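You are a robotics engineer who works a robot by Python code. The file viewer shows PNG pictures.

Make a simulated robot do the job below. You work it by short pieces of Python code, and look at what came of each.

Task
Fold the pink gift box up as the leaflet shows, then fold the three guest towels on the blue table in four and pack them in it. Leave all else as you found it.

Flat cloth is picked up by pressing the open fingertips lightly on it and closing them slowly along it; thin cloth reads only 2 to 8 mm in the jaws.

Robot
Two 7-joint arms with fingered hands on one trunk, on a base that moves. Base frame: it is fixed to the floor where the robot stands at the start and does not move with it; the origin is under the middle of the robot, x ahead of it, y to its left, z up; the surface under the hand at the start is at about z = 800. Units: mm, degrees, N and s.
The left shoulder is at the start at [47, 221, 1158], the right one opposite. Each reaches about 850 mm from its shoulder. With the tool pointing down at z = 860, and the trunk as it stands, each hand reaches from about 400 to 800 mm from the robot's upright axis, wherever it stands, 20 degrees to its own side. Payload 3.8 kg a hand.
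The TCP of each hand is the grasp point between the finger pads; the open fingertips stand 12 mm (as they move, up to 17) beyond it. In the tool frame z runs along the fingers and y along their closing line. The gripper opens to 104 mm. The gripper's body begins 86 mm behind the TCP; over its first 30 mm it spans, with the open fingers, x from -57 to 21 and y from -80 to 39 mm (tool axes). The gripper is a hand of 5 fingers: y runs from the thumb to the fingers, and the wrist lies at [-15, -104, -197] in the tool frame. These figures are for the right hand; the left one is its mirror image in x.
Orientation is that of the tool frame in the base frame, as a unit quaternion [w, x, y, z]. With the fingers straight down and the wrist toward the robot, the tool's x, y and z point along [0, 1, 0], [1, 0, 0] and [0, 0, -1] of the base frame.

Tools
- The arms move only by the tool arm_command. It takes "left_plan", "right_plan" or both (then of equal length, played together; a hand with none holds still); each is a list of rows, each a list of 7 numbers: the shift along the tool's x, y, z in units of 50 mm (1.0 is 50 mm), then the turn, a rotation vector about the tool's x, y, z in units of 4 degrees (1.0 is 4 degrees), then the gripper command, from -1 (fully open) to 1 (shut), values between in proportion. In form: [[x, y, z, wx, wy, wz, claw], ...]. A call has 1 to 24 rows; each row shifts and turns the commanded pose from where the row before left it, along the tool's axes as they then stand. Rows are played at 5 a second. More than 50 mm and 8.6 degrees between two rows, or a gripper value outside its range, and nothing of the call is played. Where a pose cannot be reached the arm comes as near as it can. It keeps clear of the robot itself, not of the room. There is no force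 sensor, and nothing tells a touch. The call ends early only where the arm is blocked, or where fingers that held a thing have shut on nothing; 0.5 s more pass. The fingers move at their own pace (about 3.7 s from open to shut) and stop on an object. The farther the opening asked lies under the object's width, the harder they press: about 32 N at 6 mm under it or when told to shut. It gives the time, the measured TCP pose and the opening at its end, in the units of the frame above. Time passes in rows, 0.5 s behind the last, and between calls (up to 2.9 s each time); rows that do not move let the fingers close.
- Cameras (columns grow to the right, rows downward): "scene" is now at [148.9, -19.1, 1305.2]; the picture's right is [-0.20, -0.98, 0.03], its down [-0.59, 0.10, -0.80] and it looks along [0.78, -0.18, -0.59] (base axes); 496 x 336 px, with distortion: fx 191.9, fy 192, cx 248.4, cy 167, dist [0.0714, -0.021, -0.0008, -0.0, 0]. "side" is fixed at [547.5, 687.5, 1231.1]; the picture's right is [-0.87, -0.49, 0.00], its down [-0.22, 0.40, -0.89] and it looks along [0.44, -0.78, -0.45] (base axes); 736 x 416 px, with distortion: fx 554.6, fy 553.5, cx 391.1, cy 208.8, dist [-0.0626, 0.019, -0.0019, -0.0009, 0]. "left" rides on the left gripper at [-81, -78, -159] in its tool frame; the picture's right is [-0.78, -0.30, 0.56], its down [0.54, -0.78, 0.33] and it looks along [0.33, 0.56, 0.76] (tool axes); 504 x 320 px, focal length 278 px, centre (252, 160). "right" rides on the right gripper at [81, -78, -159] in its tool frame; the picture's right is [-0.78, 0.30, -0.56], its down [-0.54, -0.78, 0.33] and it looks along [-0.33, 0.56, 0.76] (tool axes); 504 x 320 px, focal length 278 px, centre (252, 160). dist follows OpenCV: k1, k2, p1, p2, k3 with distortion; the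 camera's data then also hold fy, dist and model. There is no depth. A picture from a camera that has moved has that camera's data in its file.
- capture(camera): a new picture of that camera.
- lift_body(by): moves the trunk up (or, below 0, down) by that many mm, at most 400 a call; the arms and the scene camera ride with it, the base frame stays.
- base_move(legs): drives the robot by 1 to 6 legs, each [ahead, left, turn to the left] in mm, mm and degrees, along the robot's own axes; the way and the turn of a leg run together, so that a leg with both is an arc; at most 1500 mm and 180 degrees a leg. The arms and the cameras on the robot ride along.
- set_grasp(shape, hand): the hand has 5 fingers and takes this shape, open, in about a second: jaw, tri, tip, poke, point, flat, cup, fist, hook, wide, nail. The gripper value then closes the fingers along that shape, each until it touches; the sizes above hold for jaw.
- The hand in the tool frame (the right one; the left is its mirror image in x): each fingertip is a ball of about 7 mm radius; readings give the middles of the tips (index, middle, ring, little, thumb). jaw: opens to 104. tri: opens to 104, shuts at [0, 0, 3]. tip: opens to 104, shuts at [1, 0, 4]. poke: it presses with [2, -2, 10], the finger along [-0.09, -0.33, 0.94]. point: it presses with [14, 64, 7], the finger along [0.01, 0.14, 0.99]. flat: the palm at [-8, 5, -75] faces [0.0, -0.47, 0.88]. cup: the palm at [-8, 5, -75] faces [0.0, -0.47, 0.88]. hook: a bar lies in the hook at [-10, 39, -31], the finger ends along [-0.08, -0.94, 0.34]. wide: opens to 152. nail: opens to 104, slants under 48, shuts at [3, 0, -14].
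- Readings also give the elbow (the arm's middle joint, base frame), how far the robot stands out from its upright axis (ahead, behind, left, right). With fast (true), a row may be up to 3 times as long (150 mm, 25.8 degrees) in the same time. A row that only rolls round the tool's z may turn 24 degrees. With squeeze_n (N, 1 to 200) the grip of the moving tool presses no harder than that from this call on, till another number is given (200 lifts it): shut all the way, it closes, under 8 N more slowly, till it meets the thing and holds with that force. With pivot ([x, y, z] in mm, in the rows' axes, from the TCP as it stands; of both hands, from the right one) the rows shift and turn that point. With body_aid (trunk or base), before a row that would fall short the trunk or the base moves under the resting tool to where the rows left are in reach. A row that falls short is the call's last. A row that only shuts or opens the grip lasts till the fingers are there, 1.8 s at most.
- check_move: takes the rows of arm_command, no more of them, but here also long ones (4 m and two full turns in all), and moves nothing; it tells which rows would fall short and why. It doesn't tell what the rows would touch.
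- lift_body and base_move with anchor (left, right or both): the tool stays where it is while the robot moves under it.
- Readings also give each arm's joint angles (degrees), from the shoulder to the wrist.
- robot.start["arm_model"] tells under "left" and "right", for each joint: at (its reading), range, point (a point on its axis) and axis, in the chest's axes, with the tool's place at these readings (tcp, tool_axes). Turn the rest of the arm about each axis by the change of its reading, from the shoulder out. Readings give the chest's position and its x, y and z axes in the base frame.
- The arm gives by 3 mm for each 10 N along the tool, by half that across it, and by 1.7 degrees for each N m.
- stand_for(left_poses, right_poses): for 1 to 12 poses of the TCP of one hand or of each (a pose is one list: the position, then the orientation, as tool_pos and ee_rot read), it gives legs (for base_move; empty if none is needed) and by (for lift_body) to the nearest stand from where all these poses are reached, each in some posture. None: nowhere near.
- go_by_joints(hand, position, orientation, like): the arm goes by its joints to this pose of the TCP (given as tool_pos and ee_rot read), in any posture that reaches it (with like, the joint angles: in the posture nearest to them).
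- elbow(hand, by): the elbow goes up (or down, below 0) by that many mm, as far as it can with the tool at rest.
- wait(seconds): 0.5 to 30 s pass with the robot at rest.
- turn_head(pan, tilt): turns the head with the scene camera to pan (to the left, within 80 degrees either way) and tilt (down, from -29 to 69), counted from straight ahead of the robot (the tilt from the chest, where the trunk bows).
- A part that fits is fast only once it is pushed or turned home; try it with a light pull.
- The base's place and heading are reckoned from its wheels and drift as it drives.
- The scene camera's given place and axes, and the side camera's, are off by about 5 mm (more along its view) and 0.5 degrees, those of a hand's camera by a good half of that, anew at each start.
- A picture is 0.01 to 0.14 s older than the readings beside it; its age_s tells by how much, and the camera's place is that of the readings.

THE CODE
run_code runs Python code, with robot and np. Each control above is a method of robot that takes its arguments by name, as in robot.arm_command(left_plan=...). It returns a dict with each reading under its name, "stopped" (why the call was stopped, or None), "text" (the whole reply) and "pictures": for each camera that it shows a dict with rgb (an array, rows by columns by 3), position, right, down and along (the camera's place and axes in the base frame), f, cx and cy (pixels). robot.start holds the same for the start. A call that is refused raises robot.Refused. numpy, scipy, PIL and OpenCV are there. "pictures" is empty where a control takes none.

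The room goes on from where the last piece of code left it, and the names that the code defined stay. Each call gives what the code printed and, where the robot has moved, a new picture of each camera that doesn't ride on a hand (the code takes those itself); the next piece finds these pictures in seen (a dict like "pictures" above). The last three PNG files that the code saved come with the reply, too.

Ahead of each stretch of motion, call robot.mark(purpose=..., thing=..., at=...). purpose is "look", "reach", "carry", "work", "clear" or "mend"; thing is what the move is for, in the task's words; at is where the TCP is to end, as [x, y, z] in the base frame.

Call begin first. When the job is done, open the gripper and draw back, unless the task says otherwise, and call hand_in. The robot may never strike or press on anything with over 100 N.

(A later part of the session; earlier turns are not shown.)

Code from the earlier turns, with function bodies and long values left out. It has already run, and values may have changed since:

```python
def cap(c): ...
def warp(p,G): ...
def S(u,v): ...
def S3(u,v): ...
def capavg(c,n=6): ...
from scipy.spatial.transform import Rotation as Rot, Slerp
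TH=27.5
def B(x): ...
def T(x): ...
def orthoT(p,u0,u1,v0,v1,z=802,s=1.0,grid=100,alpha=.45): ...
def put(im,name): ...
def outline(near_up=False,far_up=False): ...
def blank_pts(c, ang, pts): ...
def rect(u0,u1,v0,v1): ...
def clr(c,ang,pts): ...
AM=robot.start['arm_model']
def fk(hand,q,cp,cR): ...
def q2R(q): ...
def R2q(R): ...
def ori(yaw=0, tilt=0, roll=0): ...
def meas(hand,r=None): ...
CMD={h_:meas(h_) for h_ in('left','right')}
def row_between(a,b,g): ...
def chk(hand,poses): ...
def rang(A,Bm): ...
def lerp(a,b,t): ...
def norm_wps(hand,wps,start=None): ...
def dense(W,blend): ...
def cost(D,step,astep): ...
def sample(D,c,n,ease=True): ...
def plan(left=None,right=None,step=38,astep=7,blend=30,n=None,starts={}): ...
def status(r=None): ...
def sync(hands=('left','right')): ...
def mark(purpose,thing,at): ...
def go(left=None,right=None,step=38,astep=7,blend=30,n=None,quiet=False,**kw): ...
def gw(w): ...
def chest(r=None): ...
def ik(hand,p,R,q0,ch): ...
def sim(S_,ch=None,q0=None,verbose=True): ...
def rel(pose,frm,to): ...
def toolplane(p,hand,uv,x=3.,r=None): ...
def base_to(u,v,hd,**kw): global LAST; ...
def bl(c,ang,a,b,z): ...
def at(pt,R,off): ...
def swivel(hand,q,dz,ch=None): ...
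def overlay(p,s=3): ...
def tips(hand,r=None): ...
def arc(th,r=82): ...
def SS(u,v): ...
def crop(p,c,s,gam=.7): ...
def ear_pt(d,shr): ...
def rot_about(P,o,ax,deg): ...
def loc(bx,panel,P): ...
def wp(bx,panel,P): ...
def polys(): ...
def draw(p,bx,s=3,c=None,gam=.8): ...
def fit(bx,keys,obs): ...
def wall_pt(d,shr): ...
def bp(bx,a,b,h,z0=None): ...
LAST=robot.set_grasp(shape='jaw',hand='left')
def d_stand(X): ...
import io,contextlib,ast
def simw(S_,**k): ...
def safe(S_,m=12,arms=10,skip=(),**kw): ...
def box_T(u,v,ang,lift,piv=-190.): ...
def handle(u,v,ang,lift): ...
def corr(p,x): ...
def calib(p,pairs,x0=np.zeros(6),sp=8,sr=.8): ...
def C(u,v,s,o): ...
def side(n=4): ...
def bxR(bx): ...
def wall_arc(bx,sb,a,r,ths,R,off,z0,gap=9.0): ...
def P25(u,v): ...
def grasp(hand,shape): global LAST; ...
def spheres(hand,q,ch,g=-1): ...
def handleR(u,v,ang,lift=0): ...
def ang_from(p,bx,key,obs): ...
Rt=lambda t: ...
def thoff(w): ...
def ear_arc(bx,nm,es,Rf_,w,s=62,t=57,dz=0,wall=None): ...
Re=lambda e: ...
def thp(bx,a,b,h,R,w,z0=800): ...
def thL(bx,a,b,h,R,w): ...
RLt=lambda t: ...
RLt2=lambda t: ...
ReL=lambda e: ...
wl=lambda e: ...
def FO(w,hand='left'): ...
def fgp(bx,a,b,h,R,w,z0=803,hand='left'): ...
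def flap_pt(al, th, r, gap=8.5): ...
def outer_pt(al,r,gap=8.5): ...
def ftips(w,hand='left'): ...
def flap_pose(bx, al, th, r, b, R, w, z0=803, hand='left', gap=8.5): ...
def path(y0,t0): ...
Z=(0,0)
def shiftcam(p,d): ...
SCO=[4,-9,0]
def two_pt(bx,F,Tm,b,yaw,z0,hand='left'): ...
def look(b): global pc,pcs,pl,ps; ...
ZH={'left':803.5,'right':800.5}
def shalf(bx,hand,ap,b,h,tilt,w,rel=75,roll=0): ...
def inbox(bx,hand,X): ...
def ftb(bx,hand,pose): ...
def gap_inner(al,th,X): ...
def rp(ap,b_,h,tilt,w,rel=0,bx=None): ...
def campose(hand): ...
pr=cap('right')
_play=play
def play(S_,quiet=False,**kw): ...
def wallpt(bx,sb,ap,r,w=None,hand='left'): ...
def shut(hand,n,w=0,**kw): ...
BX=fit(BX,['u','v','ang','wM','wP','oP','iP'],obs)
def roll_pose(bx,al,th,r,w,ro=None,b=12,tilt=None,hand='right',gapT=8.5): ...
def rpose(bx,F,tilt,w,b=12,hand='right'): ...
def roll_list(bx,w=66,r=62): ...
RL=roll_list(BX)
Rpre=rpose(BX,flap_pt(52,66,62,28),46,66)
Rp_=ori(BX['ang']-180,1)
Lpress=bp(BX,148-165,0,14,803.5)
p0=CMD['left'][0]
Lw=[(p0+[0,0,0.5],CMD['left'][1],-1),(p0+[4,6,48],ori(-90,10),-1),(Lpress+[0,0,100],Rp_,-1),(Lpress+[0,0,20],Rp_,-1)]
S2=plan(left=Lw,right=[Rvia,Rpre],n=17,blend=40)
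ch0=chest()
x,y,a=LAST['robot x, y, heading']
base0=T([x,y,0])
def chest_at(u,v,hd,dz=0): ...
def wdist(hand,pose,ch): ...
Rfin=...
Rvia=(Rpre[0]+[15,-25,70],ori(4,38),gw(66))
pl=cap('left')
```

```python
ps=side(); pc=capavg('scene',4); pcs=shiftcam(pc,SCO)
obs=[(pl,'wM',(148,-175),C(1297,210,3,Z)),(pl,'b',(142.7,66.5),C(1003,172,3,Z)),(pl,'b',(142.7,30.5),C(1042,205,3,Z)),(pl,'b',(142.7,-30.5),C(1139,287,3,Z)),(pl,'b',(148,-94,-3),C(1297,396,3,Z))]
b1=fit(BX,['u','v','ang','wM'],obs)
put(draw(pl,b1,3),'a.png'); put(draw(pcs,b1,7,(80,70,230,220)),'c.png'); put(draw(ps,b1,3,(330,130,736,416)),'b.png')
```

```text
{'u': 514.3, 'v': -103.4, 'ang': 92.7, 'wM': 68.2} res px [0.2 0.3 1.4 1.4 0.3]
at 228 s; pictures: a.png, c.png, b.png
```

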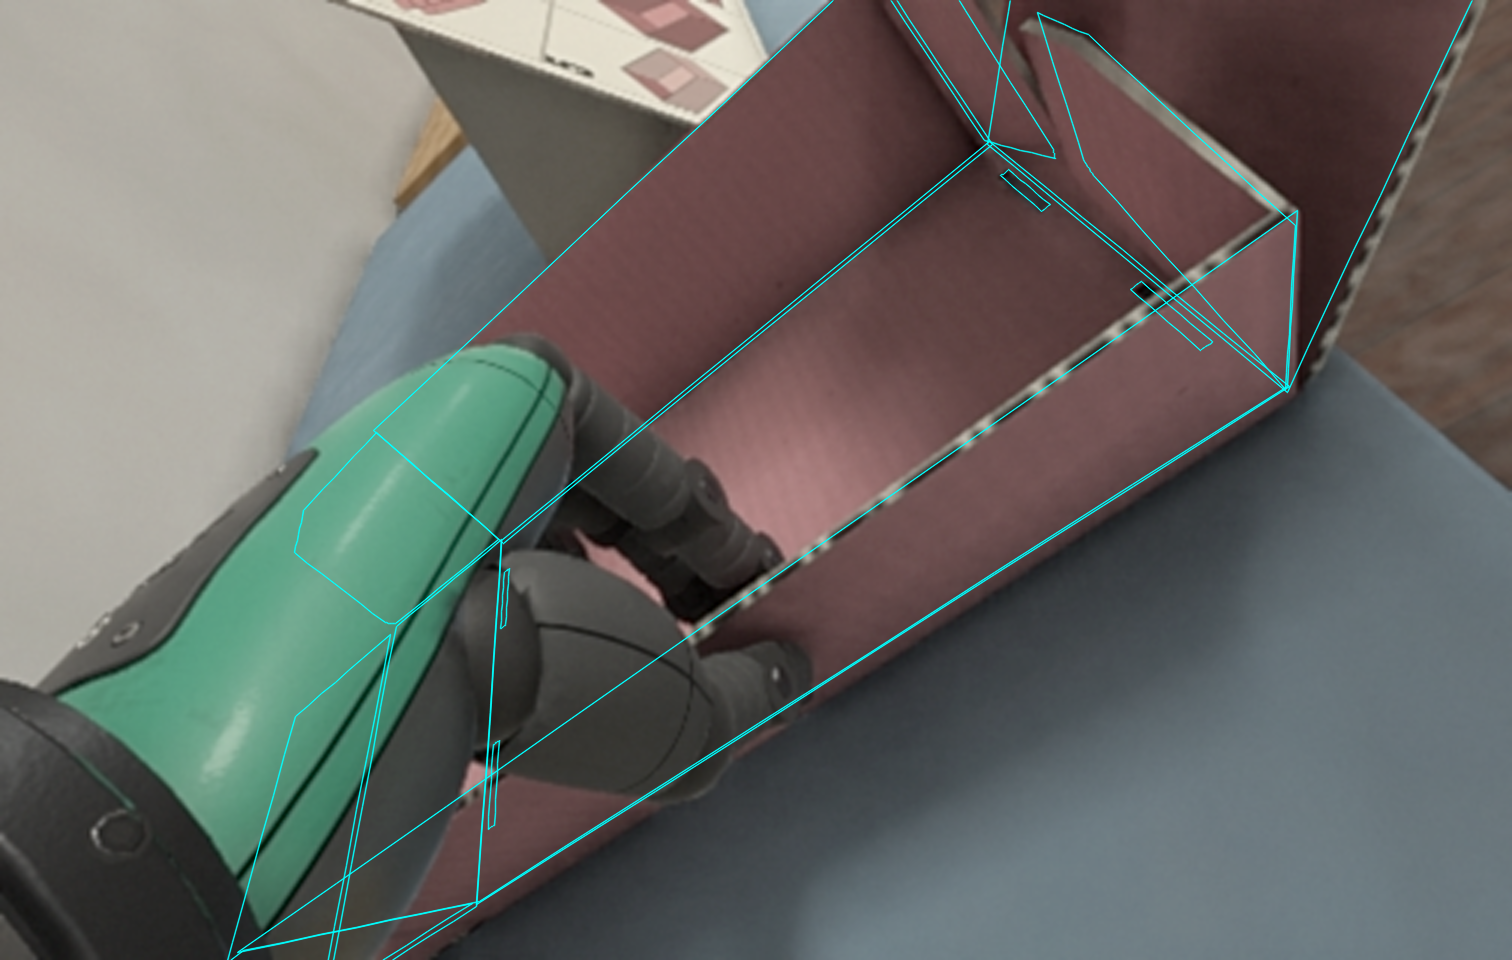

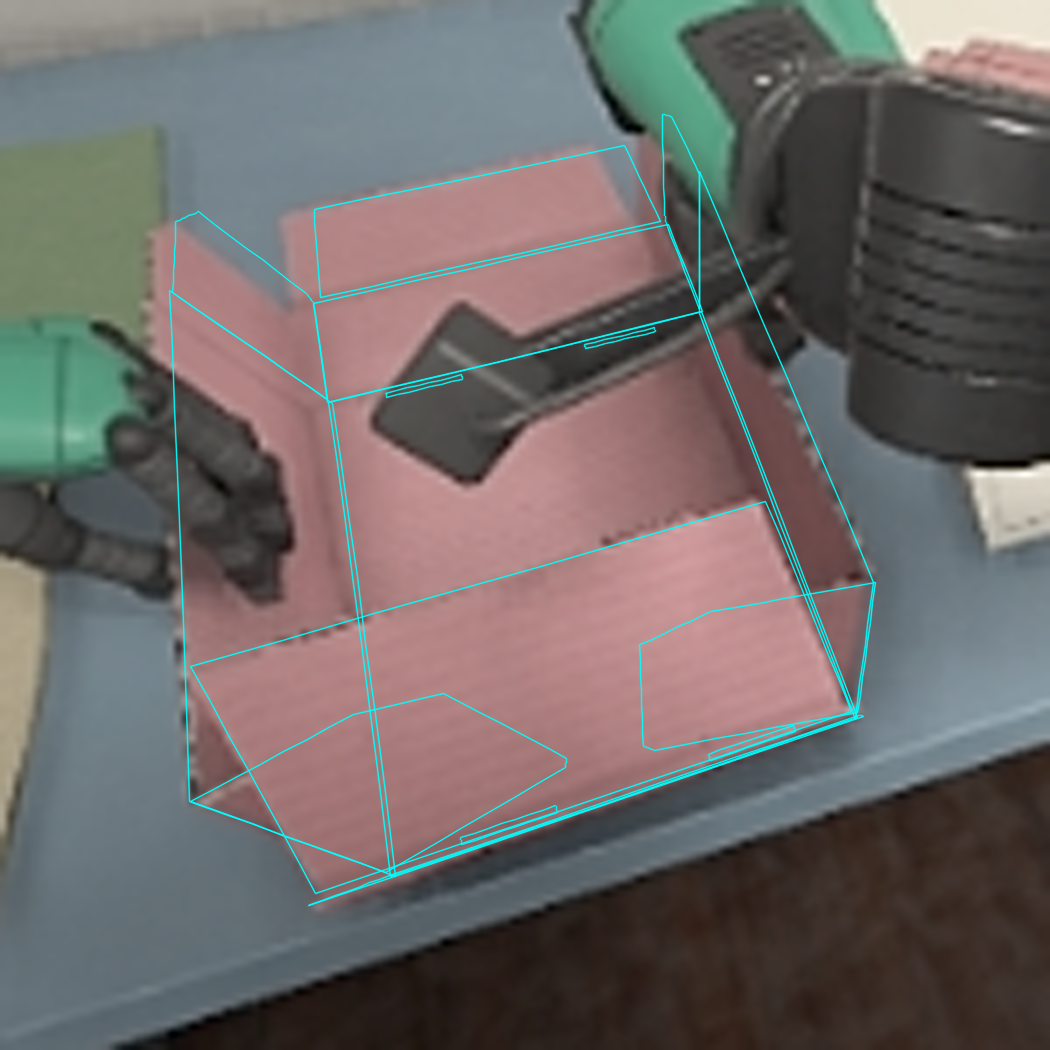

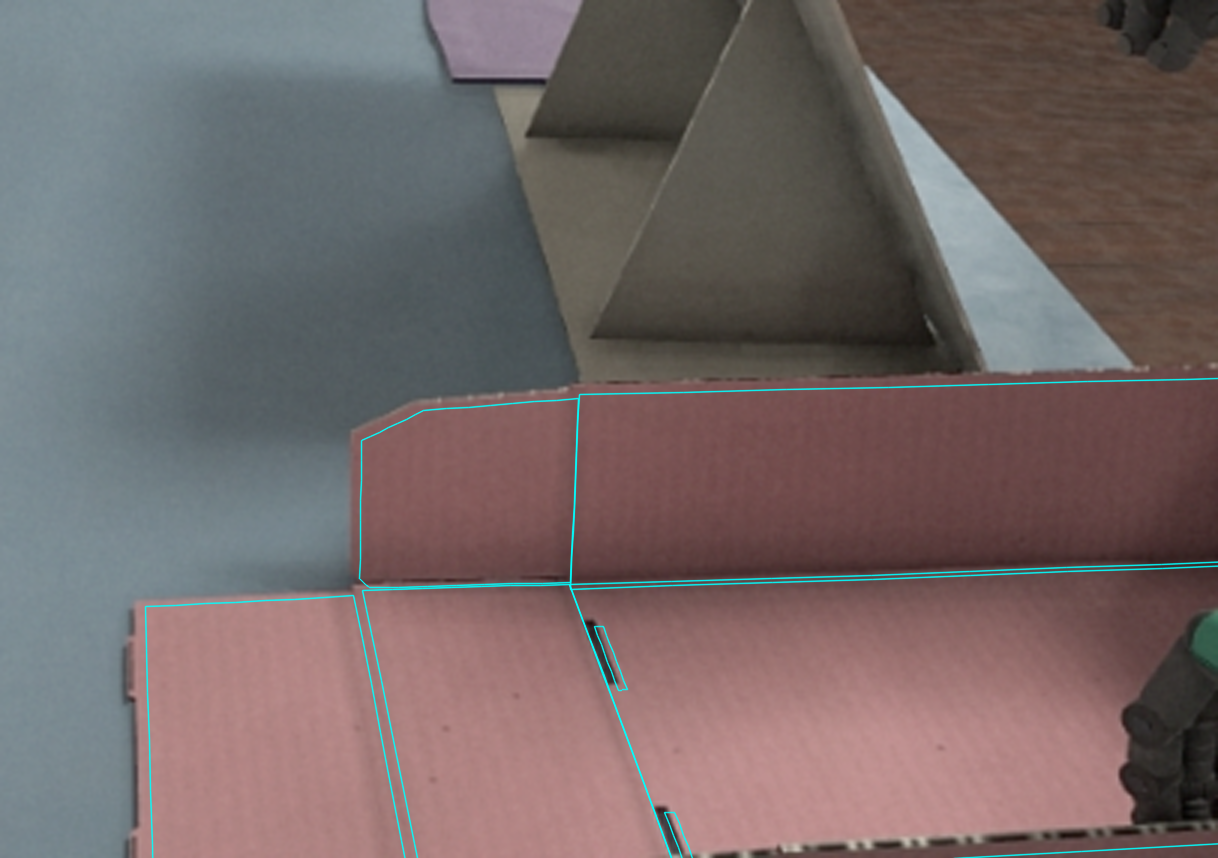

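```python
BX=dict(b1,ang=93)
RL=roll_list(BX)
Rpre=rpose(BX,flap_pt(52,66,62,26),46,66)
Rvia=(Rpre[0]+[15,-25,75],ori(4,38),gw(66))
Rp_=ori(BX['ang']-180,1); Lpress=bp(BX,148-165,0,14,803.5)
p0,R0=CMD['left']
Lw=[(p0+[0,0,0.5],R0,gw(14)),(p0+[4,8,54],ori(-90,8),gw(50)),(Lpress+[0,0,104],Rp_,gw(85)),(Lpress+[0,0,12],Rp_,-1)]
S2=plan(left=Lw,right=[Rvia,Rpre],n=15,blend=35)
for i,s in enumerate(S2['left']):
    w=min(104,5.6*(i+1)); S2['left'][i]=(s[0],s[1],-1.); 
    print(ftb(BX,'left',(s[0],s[1],gw(w)))[[1,4]].round().tolist(),ftb(BX,'right',S2['right'][i])[[1,4]].round().tolist())
for z in(5,-2,-5): S2['left'].append((Lpress+[0,0,z],Rp_,-1.)); S2['right'].append(S2['right'][-1])
q=sim(S2)
print(chk('right',[Rvia,Rpre]+RL)); print(chk('left',[w[:2] for w in Lw]))
```

```text
71 86 [-30. 118.] [31. 66.] 40
77 92 [-45. 108.] [24. 66.] 31
79 102 [-52.  95.] [20. 57.] 28
82 117 [-56.  75.] [13. 34.] 31
[[-138.0, -102.0, 53.0], [-128.0, -122.0, 49.0]] [[-93.0, 103.0, 225.0], [-21.0, 99.0, 176.0]]
[[-138.0, -100.0, 58.0], [-128.0, -126.0, 52.0]] [[-79.0, 96.0, 223.0], [-8.0, 91.0, 175.0]]
[[-138.0, -98.0, 68.0], [-129.0, -130.0, 62.0]] [[-66.0, 88.0, 222.0], [5.0, 83.0, 173.0]]
[[-139.0, -97.0, 79.0], [-130.0, -134.0, 73.0]] [[-52.0, 80.0, 220.0], [18.0, 74.0, 172.0]]
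[[-141.0, -95.0, 91.0], [-132.0, -138.0, 85.0]] [[-38.0, 73.0, 219.0], [31.0, 66.0, 170.0]]
[[-143.0, -87.0, 101.0], [-134.0, -136.0, 96.0]] [[-24.0, 65.0, 217.0], [44.0, 58.0, 168.0]]
[[-148.0, -71.0, 108.0], [-139.0, -125.0, 103.0]] [[-10.0, 58.0, 215.0], [57.0, 49.0, 167.0]]
[[-154.0, -45.0, 111.0], [-145.0, -104.0, 107.0]] [[4.0, 50.0, 213.0], [70.0, 41.0, 165.0]]
[[-161.0, -18.0, 112.0], [-152.0, -83.0, 109.0]] [[17.0, 42.0, 208.0], [82.0, 33.0, 159.0]]
[[-168.0, 8.0, 113.0], [-158.0, -63.0, 111.0]] [[27.0, 35.0, 198.0], [90.0, 25.0, 148.0]]
[[-174.0, 32.0, 103.0], [-163.0, -45.0, 102.0]] [[33.0, 28.0, 186.0], [95.0, 18.0, 134.0]]
[[-176.0, 41.0, 79.0], [-165.0, -41.0, 79.0]] [[37.0, 23.0, 172.0], [97.0, 13.0, 119.0]]
[[-176.0, 44.0, 55.0], [-165.0, -44.0, 55.0]] [[40.0, 18.0, 159.0], [99.0, 8.0, 104.0]]
[[-176.0, 46.0, 34.0], [-165.0, -47.0, 33.0]] [[43.0, 14.0, 147.0], [101.0, 3.0, 90.0]]
[[-176.0, 49.0, 23.0], [-165.0, -49.0, 22.0]] [[45.0, 12.0, 141.0], [102.0, 1.0, 84.0]]
18 rows {'left ik': (0, 17, ''), 'left stand': (115, 11, 'fing'), 'left table': (78, 17, 'knuck'), 'left wall': (163, 4, 'upper'), 'right ik': (0, 17, ''), 'right stand': (95, 0, 'fing'), 'right table': (191, 17, 'knuck'), 'right wall': (489, 17, 'cam'), 'arms': (113, 10, 'upper/cam')}
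   left [ 83.  47. -93.  60. 125. -55. -71.] elbow [ 261.  153. 1101.]
   right [  61.   10. -100.  117.  -32.  -88.   87.] elbow [  57. -471.  978.]
every row is in reach
right fingertips at the last pose, as now bent (base frame): [[424.0, 105.0, 877.0], [433.0, 90.0, 877.0], [440.0, 75.0, 880.0], [440.0, 59.0, 890.0], [363.0, 61.0, 833.0]]
every row is in reach
left fingertips at the last pose, as now bent (base frame): [[515.0, 148.0, 825.0], [529.0, 157.0, 825.0], [544.0, 167.0, 829.0], [556.0, 175.0, 842.0], [515.0, 162.0, 826.0]]
at 228 s; pictures: scene, side
```

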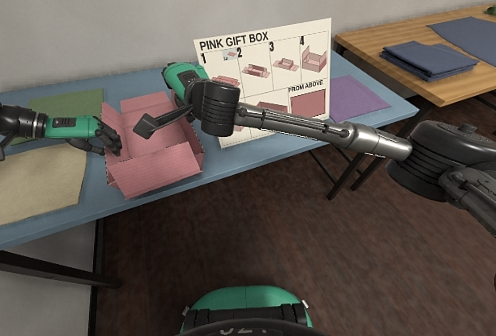

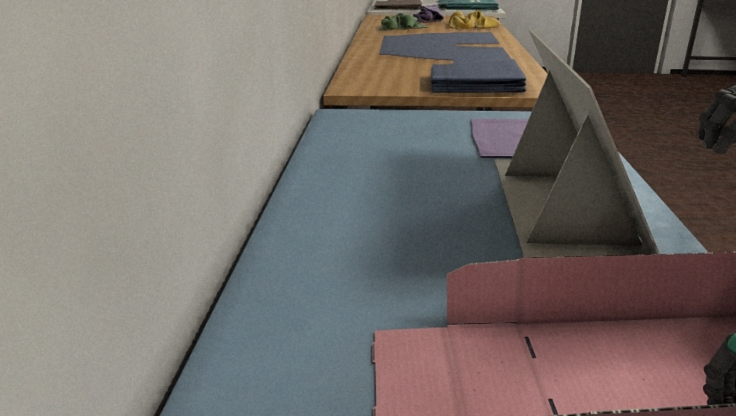

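```python
import builtins
_st=_play
def _play(S_,quiet=False,**kw):
    f=io.StringIO()
    with contextlib.redirect_stdout(f): ok=_st(S_,quiet,**kw)
    print('\n'.join(l for l in f.getvalue().split('\n') if l and not(l.startswith('NOTE') and l.count('joints allow')==l.count('", ')+l.count("', ")+1)))
    return ok
mark('reach','pink gift box: near end wall',Rpre[0])
safe(S2,squeeze_n=20)
def look2(b,c=(80,70,230,220)):
    global pl,pr,pc,pcs
    pl=cap('left'); pr=cap('right'); pc=capavg('scene',4); pcs=shiftcam(pc,SCO)
    put(draw(pl,b,3),'a.png'); put(draw(pr,b,3),'b.png'); put(draw(pcs,b,7,c),'c.png')
    print('R tips',inbox(b,'right',tips('right')).round().tolist())
look2(BX)
```

```text
{}
left tcp [ 532.2 -101.9  816.1] err [0.9 0.6 3.6] 0.8 w 97.9 elb [ 259.  156. 1098.] q [82, 48, -90, 60, 124, -56, -70]
right tcp [ 290.7 -115.1  914.6] err [-0.3  1.  -0.5] 0.3 w 66.6 elb [  56. -470.  976.] q [60, 10, -100, 118, -33, -88, 86]
R tips [[46.0, -6.0, 140.0], [45.0, 11.0, 141.0], [47.0, 28.0, 144.0], [57.0, 42.0, 152.0], [102.0, 1.0, 82.0]]
at 232 s; pictures: scene, side, a.png, b.png, c.png
```

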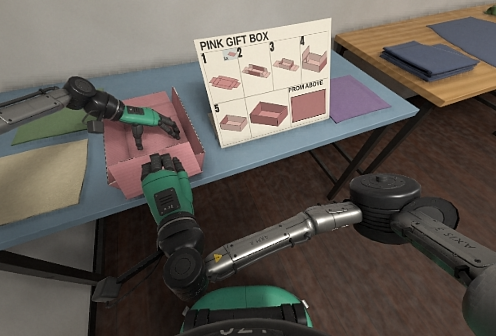

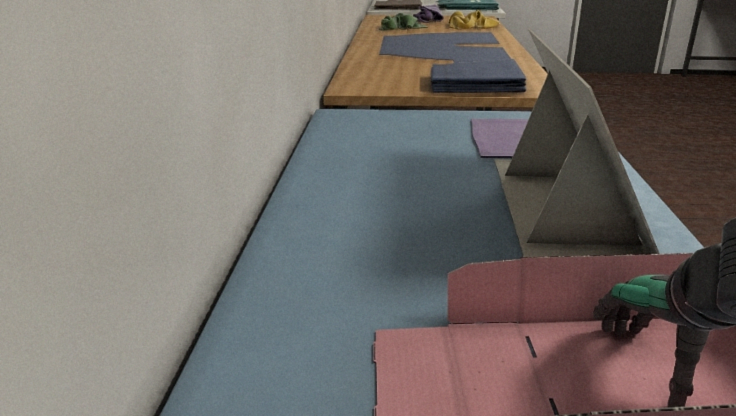

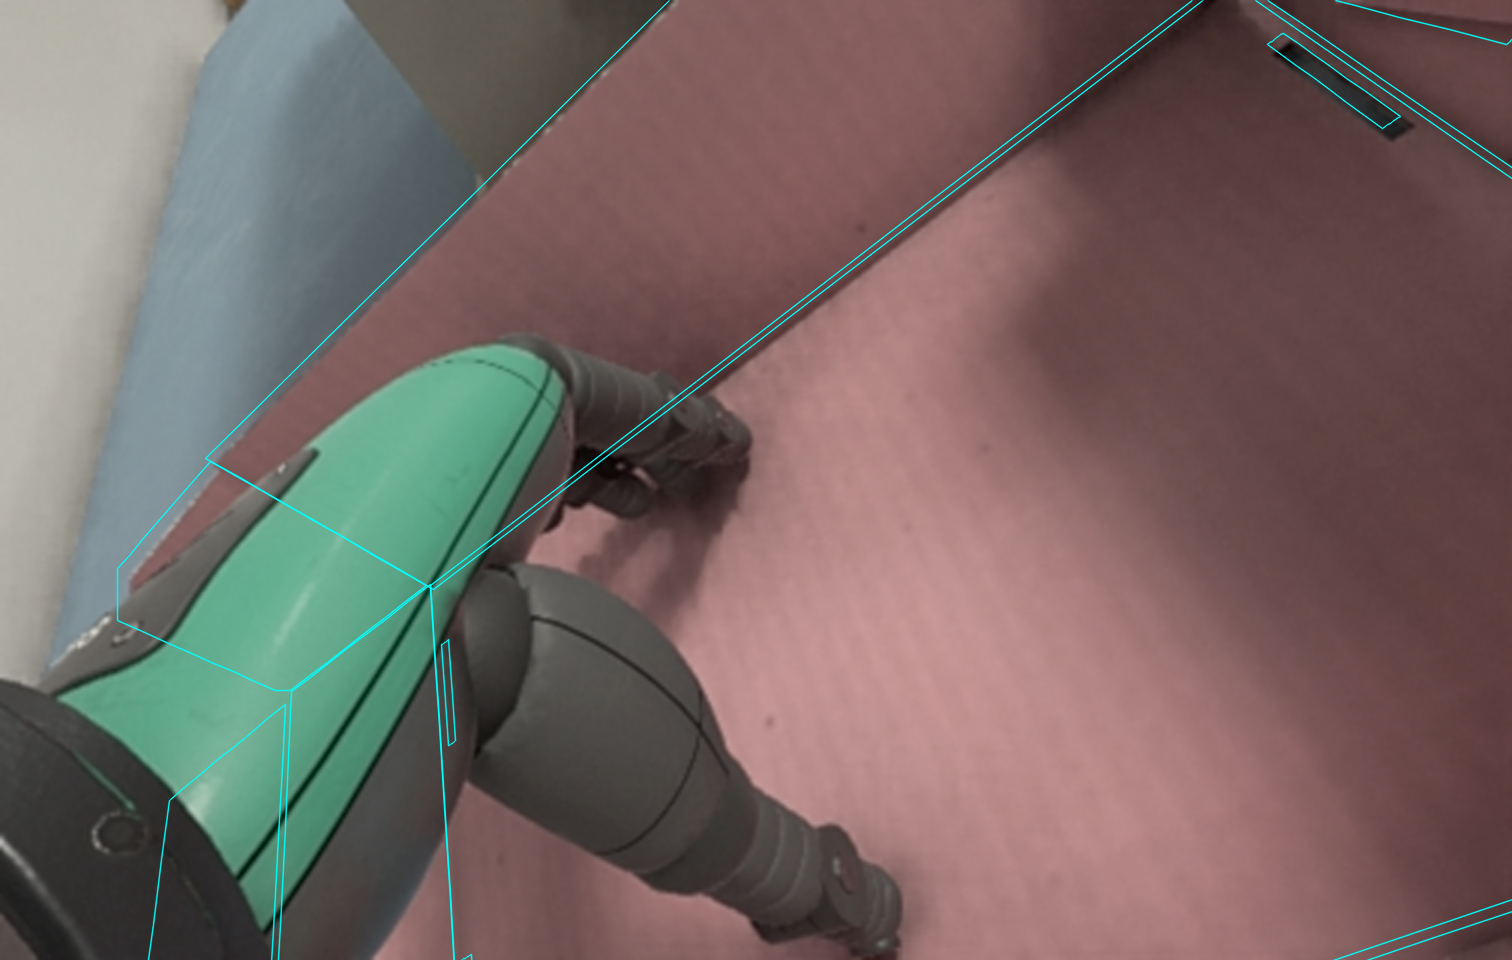

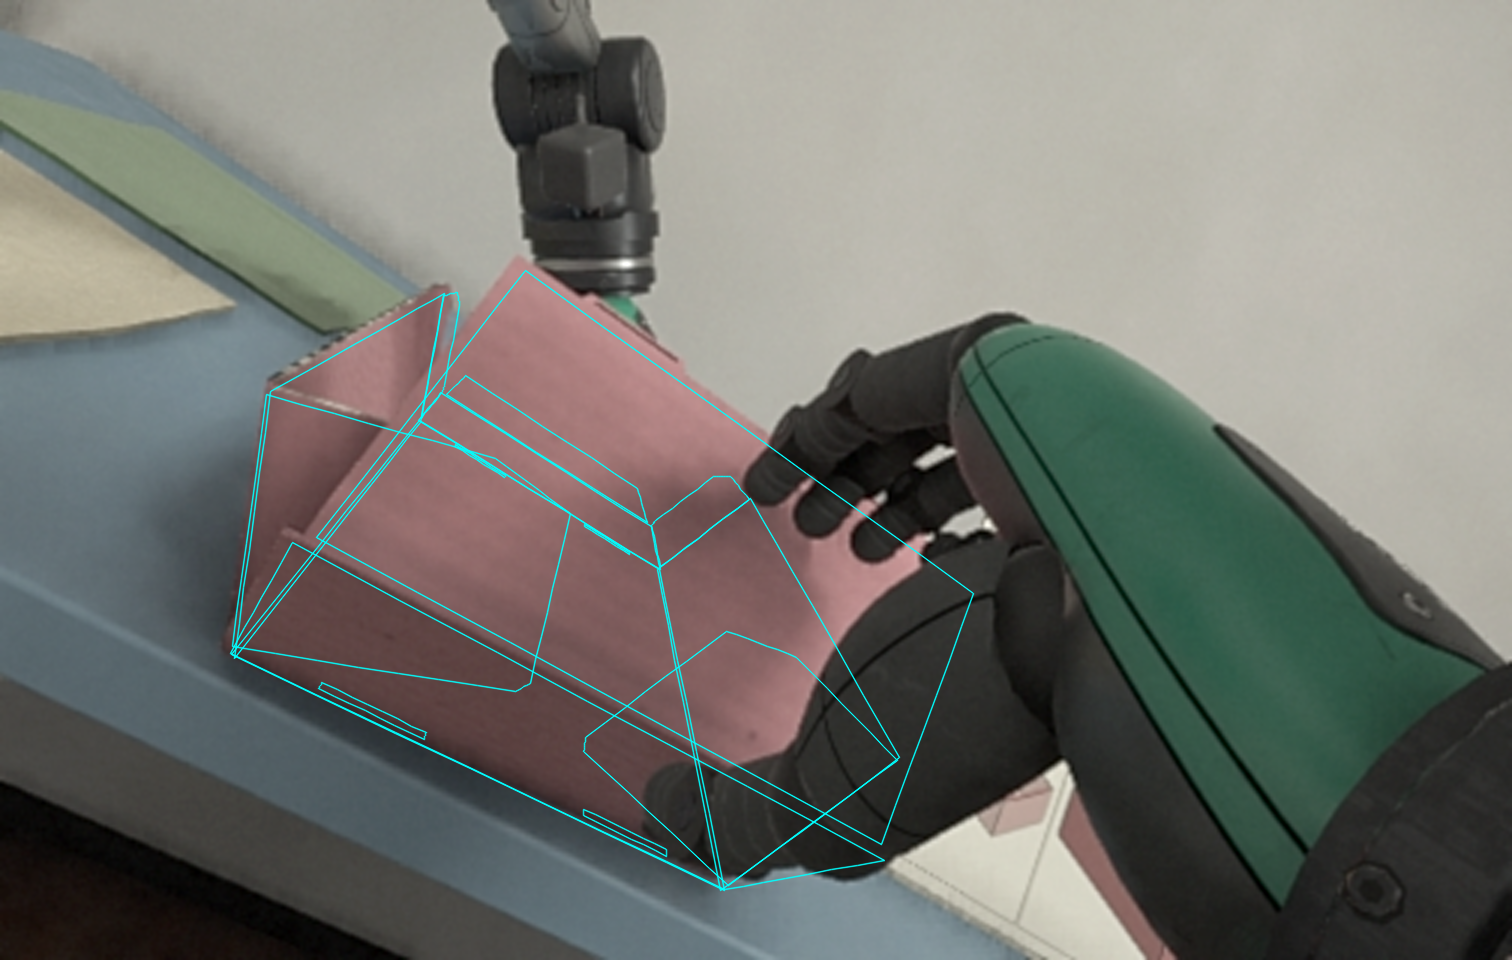

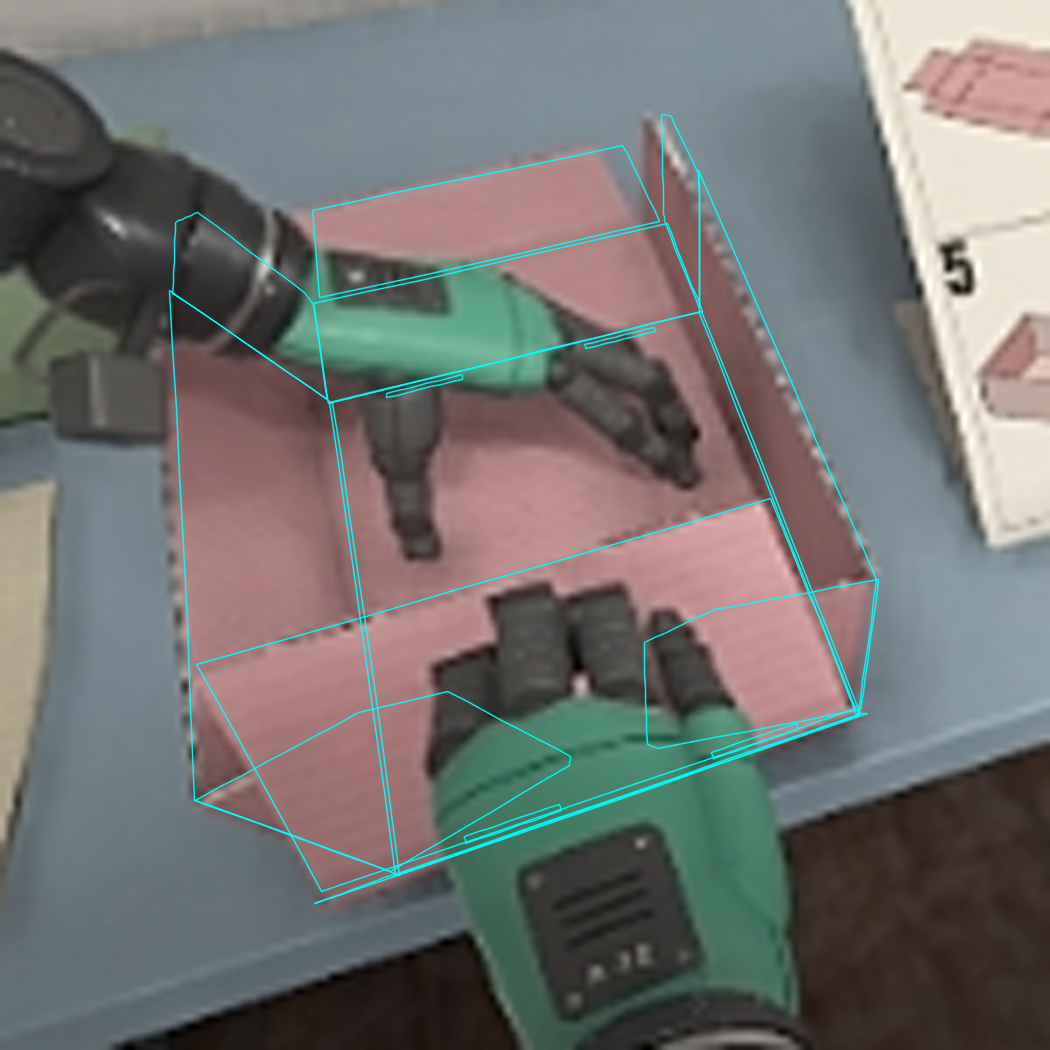

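```python
obs=[(pr,'wM',(148,-175,-1.5),C(269,386,3,Z)),(pr,'b',(148,-94,-2),C(225,645,3,Z)),(pr,'oP',(231,-93,-3),C(283,528,3,Z)),(pr,'iP',(321,-86,-3),C(521,255,3,Z)),(pr,'iP',(321,-66.5,-3),C(583,296,3,Z)),(pr,'iP',(321,-30.5,-3),C(684,367,3,Z)),(pr,'wM',(-144,-175),C(440,283,3,Z))]
b2=fit(BX,['u','v','z'],obs)
b3=fit(BX,['u','v','z','oP','iP','wM','ang'],obs)
b4=fit(BX,['v','z'],obs)
print(BX)
```

```text
{'u': 523.0, 'v': -99.6, 'z': 804.6} res px [4.3 3.6 0.8 0.6 0.7 2.3 1.4]
{'u': 520.3, 'v': -97.9, 'z': 803.0, 'oP': 54.9, 'iP': 64.2, 'wM': 70.4, 'ang': 93.6} res px [0.9 2.7 1.3 0.8 0.5 1.7 1.7]
{'v': -100.8, 'z': 806.7} res px [4.5 1.9 3.8 2.2 1.8 4.8 1.2]
{'u': 514.3, 'v': -103.4, 'ang': 93, 'z': 803.5, 'wP': 73.8, 'wM': 68.2, 'ePP': 88, 'ePM': 0.0, 'eMP': 88, 'eMM': 0.0, 'oP': 52.1, 'oM': 0.0, 'iP': 65.9, 'iM': 0.0, 'lift': 0, 'roll': 0}
at 232 s; pictures: none, as the robot has not moved
```

```python
BR=dict(BX,u=520.5,v=-98.5,ang=93.3)
RL=roll_list(BR)
mark('work','pink gift box: roll inner wall over the ears',RL[4][0])
S3=plan(right=RL[:5],step=11,astep=4,blend=15)
n=len(S3['right']); pL=CMD['left'][0]
S3['left']=[(pL+[0,0,-3*min(1,(i+1)/2)],CMD['left'][1],-1.) for i in range(n)]
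print(n); safe(S3)
look2(dict(BR,oP=79,iP=102,wM=83,wP=83))
```

```text
71 86 [-30. 118.] [31. 66.] 40
77 92 [-45. 108.] [24. 66.] 31
79 102 [-52.  95.] [20. 57.] 28
82 117 [-56.  75.] [13. 34.] 31
12
{}
left tcp [ 532.8 -102.7  815.7] err [ 1.5 -0.2  6.2] 0.8 w 96.2 elb [ 260.  155. 1097.] q [82, 47, -90, 60, 124, -56, -70]
right tcp [ 387.9 -106.4  885.1] err [0.9 0.8 4.6] 0.7 w 68.9 elb [  87. -441. 1003.] q [66, 2, -89, 97, -5, -74, 78]
R tips [[-53.0, -6.0, 101.0], [-57.0, 12.0, 102.0], [-52.0, 28.0, 104.0], [-44.0, 42.0, 115.0], [20.0, 1.0, 62.0]]
at 236 s; pictures: scene, side, a.png, b.png, c.png
```

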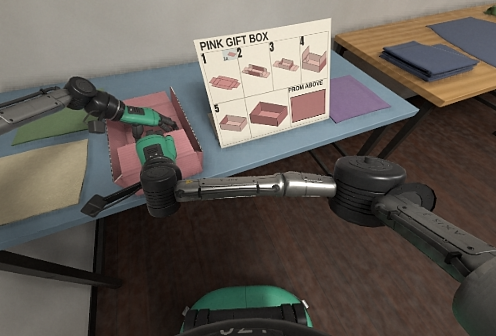

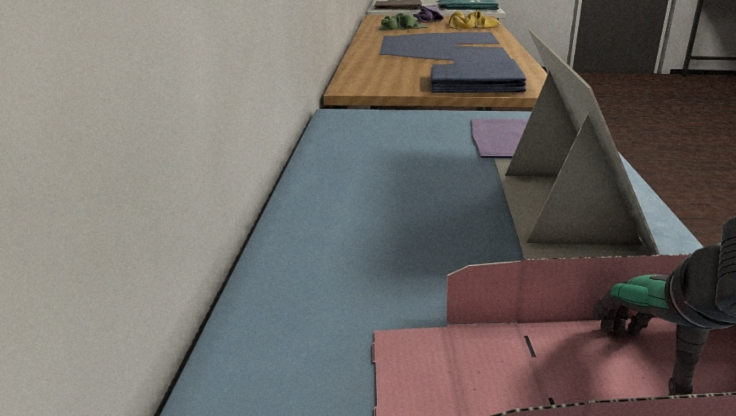

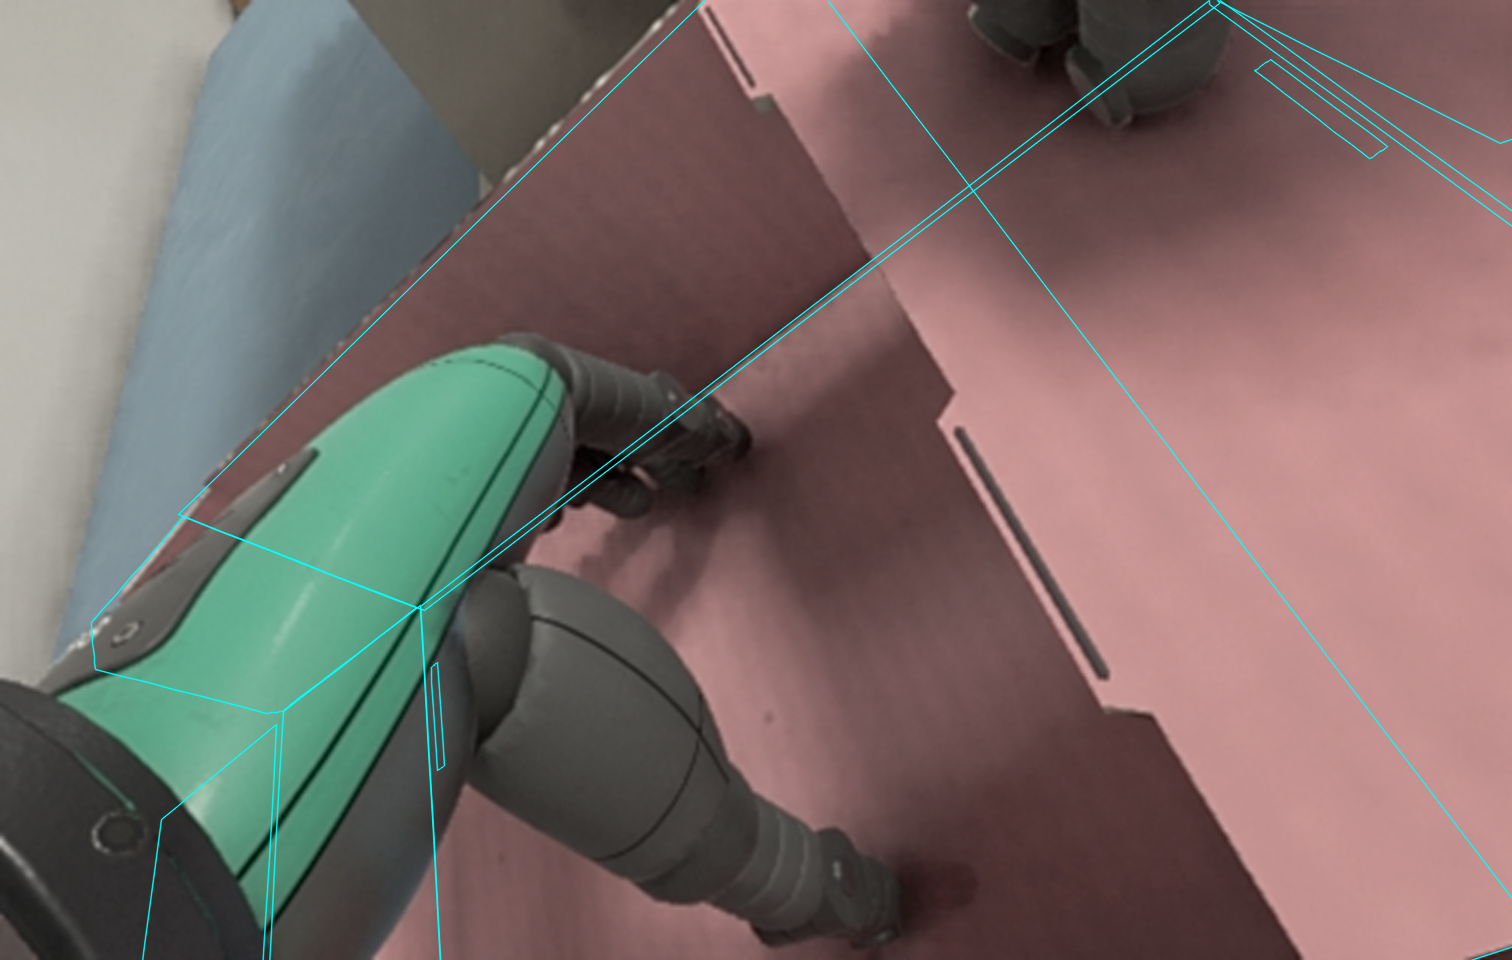

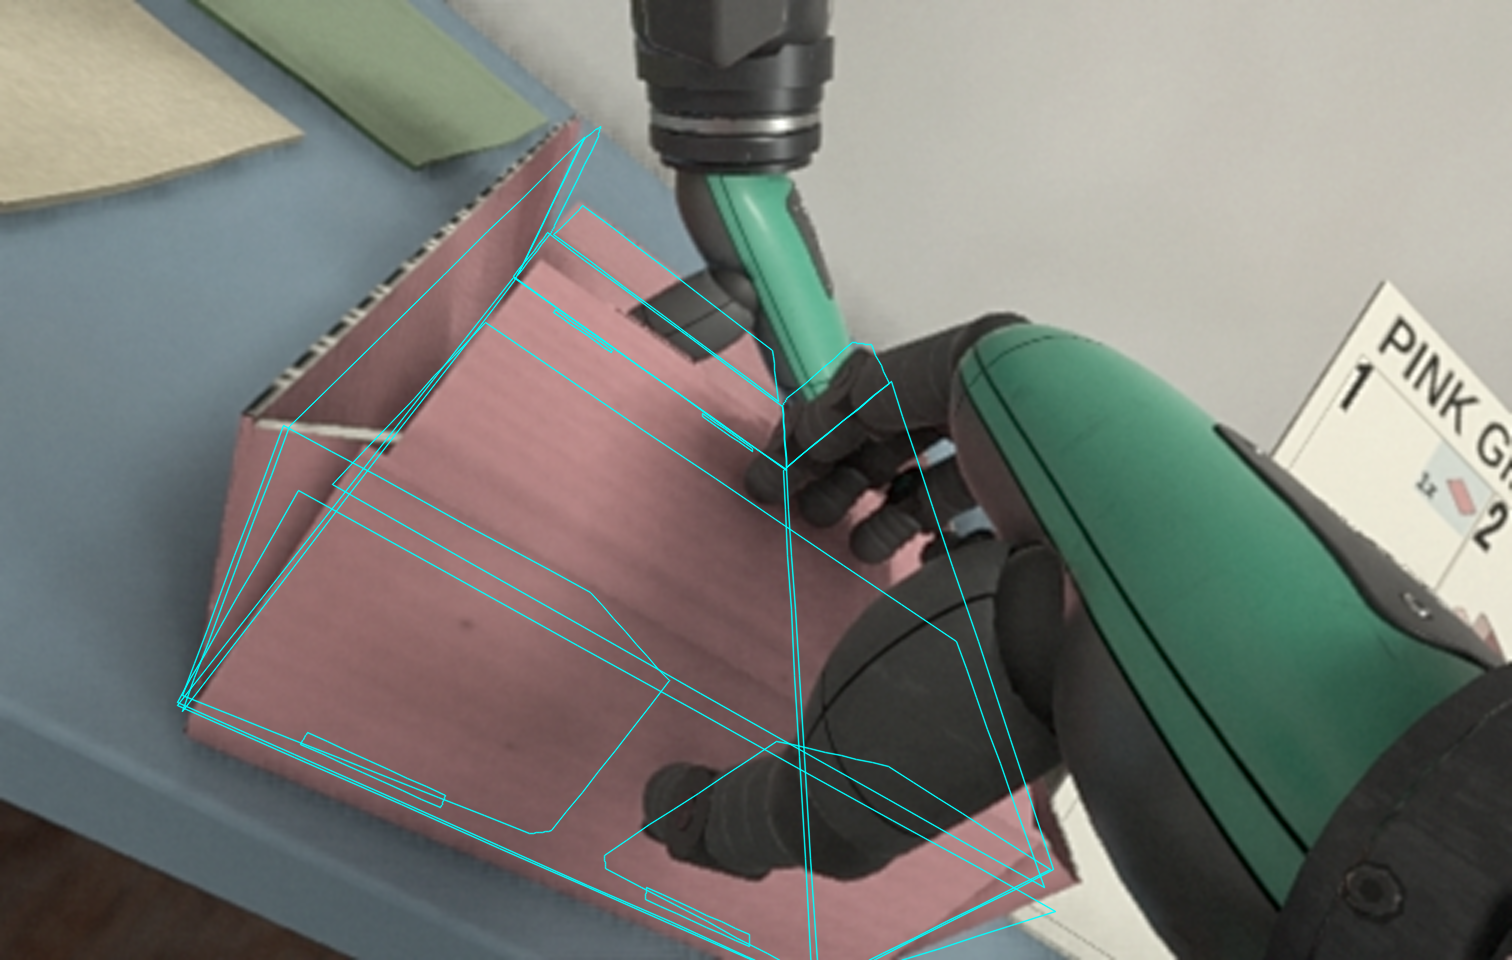

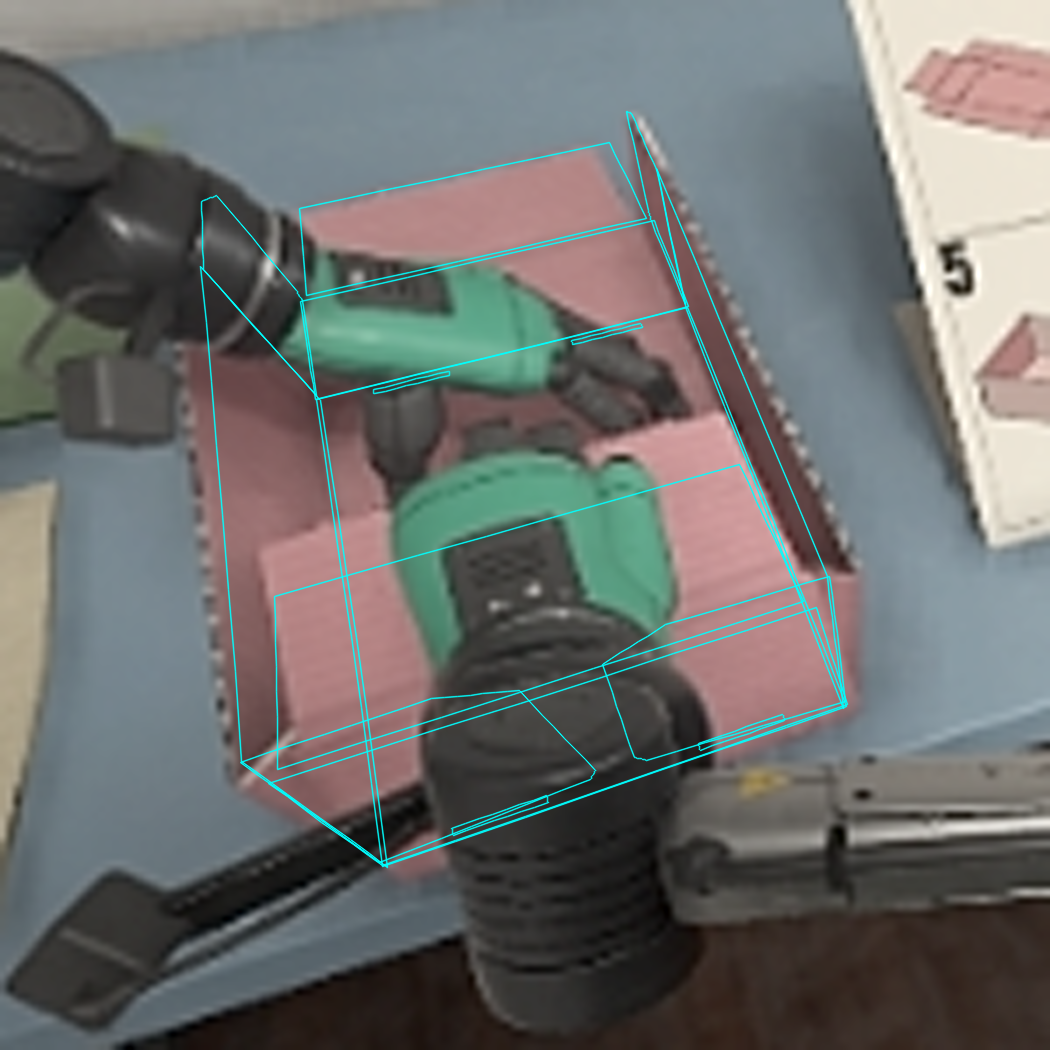

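```python
oC=(80,70)
obsL=[(pl,'iP',(321,-30.5,-3),C(955,393,3,Z)),(pl,'iP',(321,-66.5,-3),C(1152,715,3,Z)),(pl,'iP',(321,30.5,-3),C(773,96,3,Z))]
bL=fit(dict(BX,oP=90,iP=90),['oP','iP'],obsL)
obsR=[(pr,'wM',(148,-175,-1.5),C(247,416,3,Z)),(pr,'b',(149,-93,-2),C(187,732,3,Z)),(pr,'iP',(321,-86,-3),C(540,260,3,Z)),(pr,'wP',(148,175,-1.5),C(1077,882,3,Z)),(pr,'wM',(-144,-175),C(572,120,3,Z))]
bR=fit(dict(BR,oP=bL['oP'],iP=bL['iP'],wM=78,wP=78),['u','v','wM','wP','oP'],obsR)
obsC=[(pcs,'iP',(321,-86,-3),C(262,548,7,oC)),(pcs,'iP',(321,86,-3),C(722,413,7,oC)),(pcs,'wM',(148,-175),C(235,785,7,oC)),(pcs,'wP',(148,175),C(860,572,7,oC)),(pcs,'b',(149,93,-2),C(860,705,7,oC)),(pcs,'b',(149,-93,-2),C(395,880,7,oC))]
bC=fit(dict(BX,oP=bL['oP'],iP=bL['iP'],wM=78,wP=78),['u','v','wM','wP','oP','iP'],obsC)
put(crop(pr,(50,90,200,260),7),'a.png'); put(draw(pr,dict(bR,eMP=100,ePP=100),3),'b.png'); put(crop(pr,(290,230,400,320),8),'c.png')
```

```text
{'oP': 93.2, 'iP': 82.6} res px [1.1 6.8 4.5]
{'u': 519.7, 'v': -102.7, 'wM': 76.7, 'wP': 81.1, 'oP': 88.6} res px [0.3 2.7 2.5 1.7 4.8]
{'u': 515.9, 'v': -102.7, 'wM': 78.4, 'wP': 77.0, 'oP': 91.5, 'iP': 82.5} res px [0.8 1.4 1.4 1.  1.6 0.5]
at 236 s; pictures: a.png, b.png, c.png
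```

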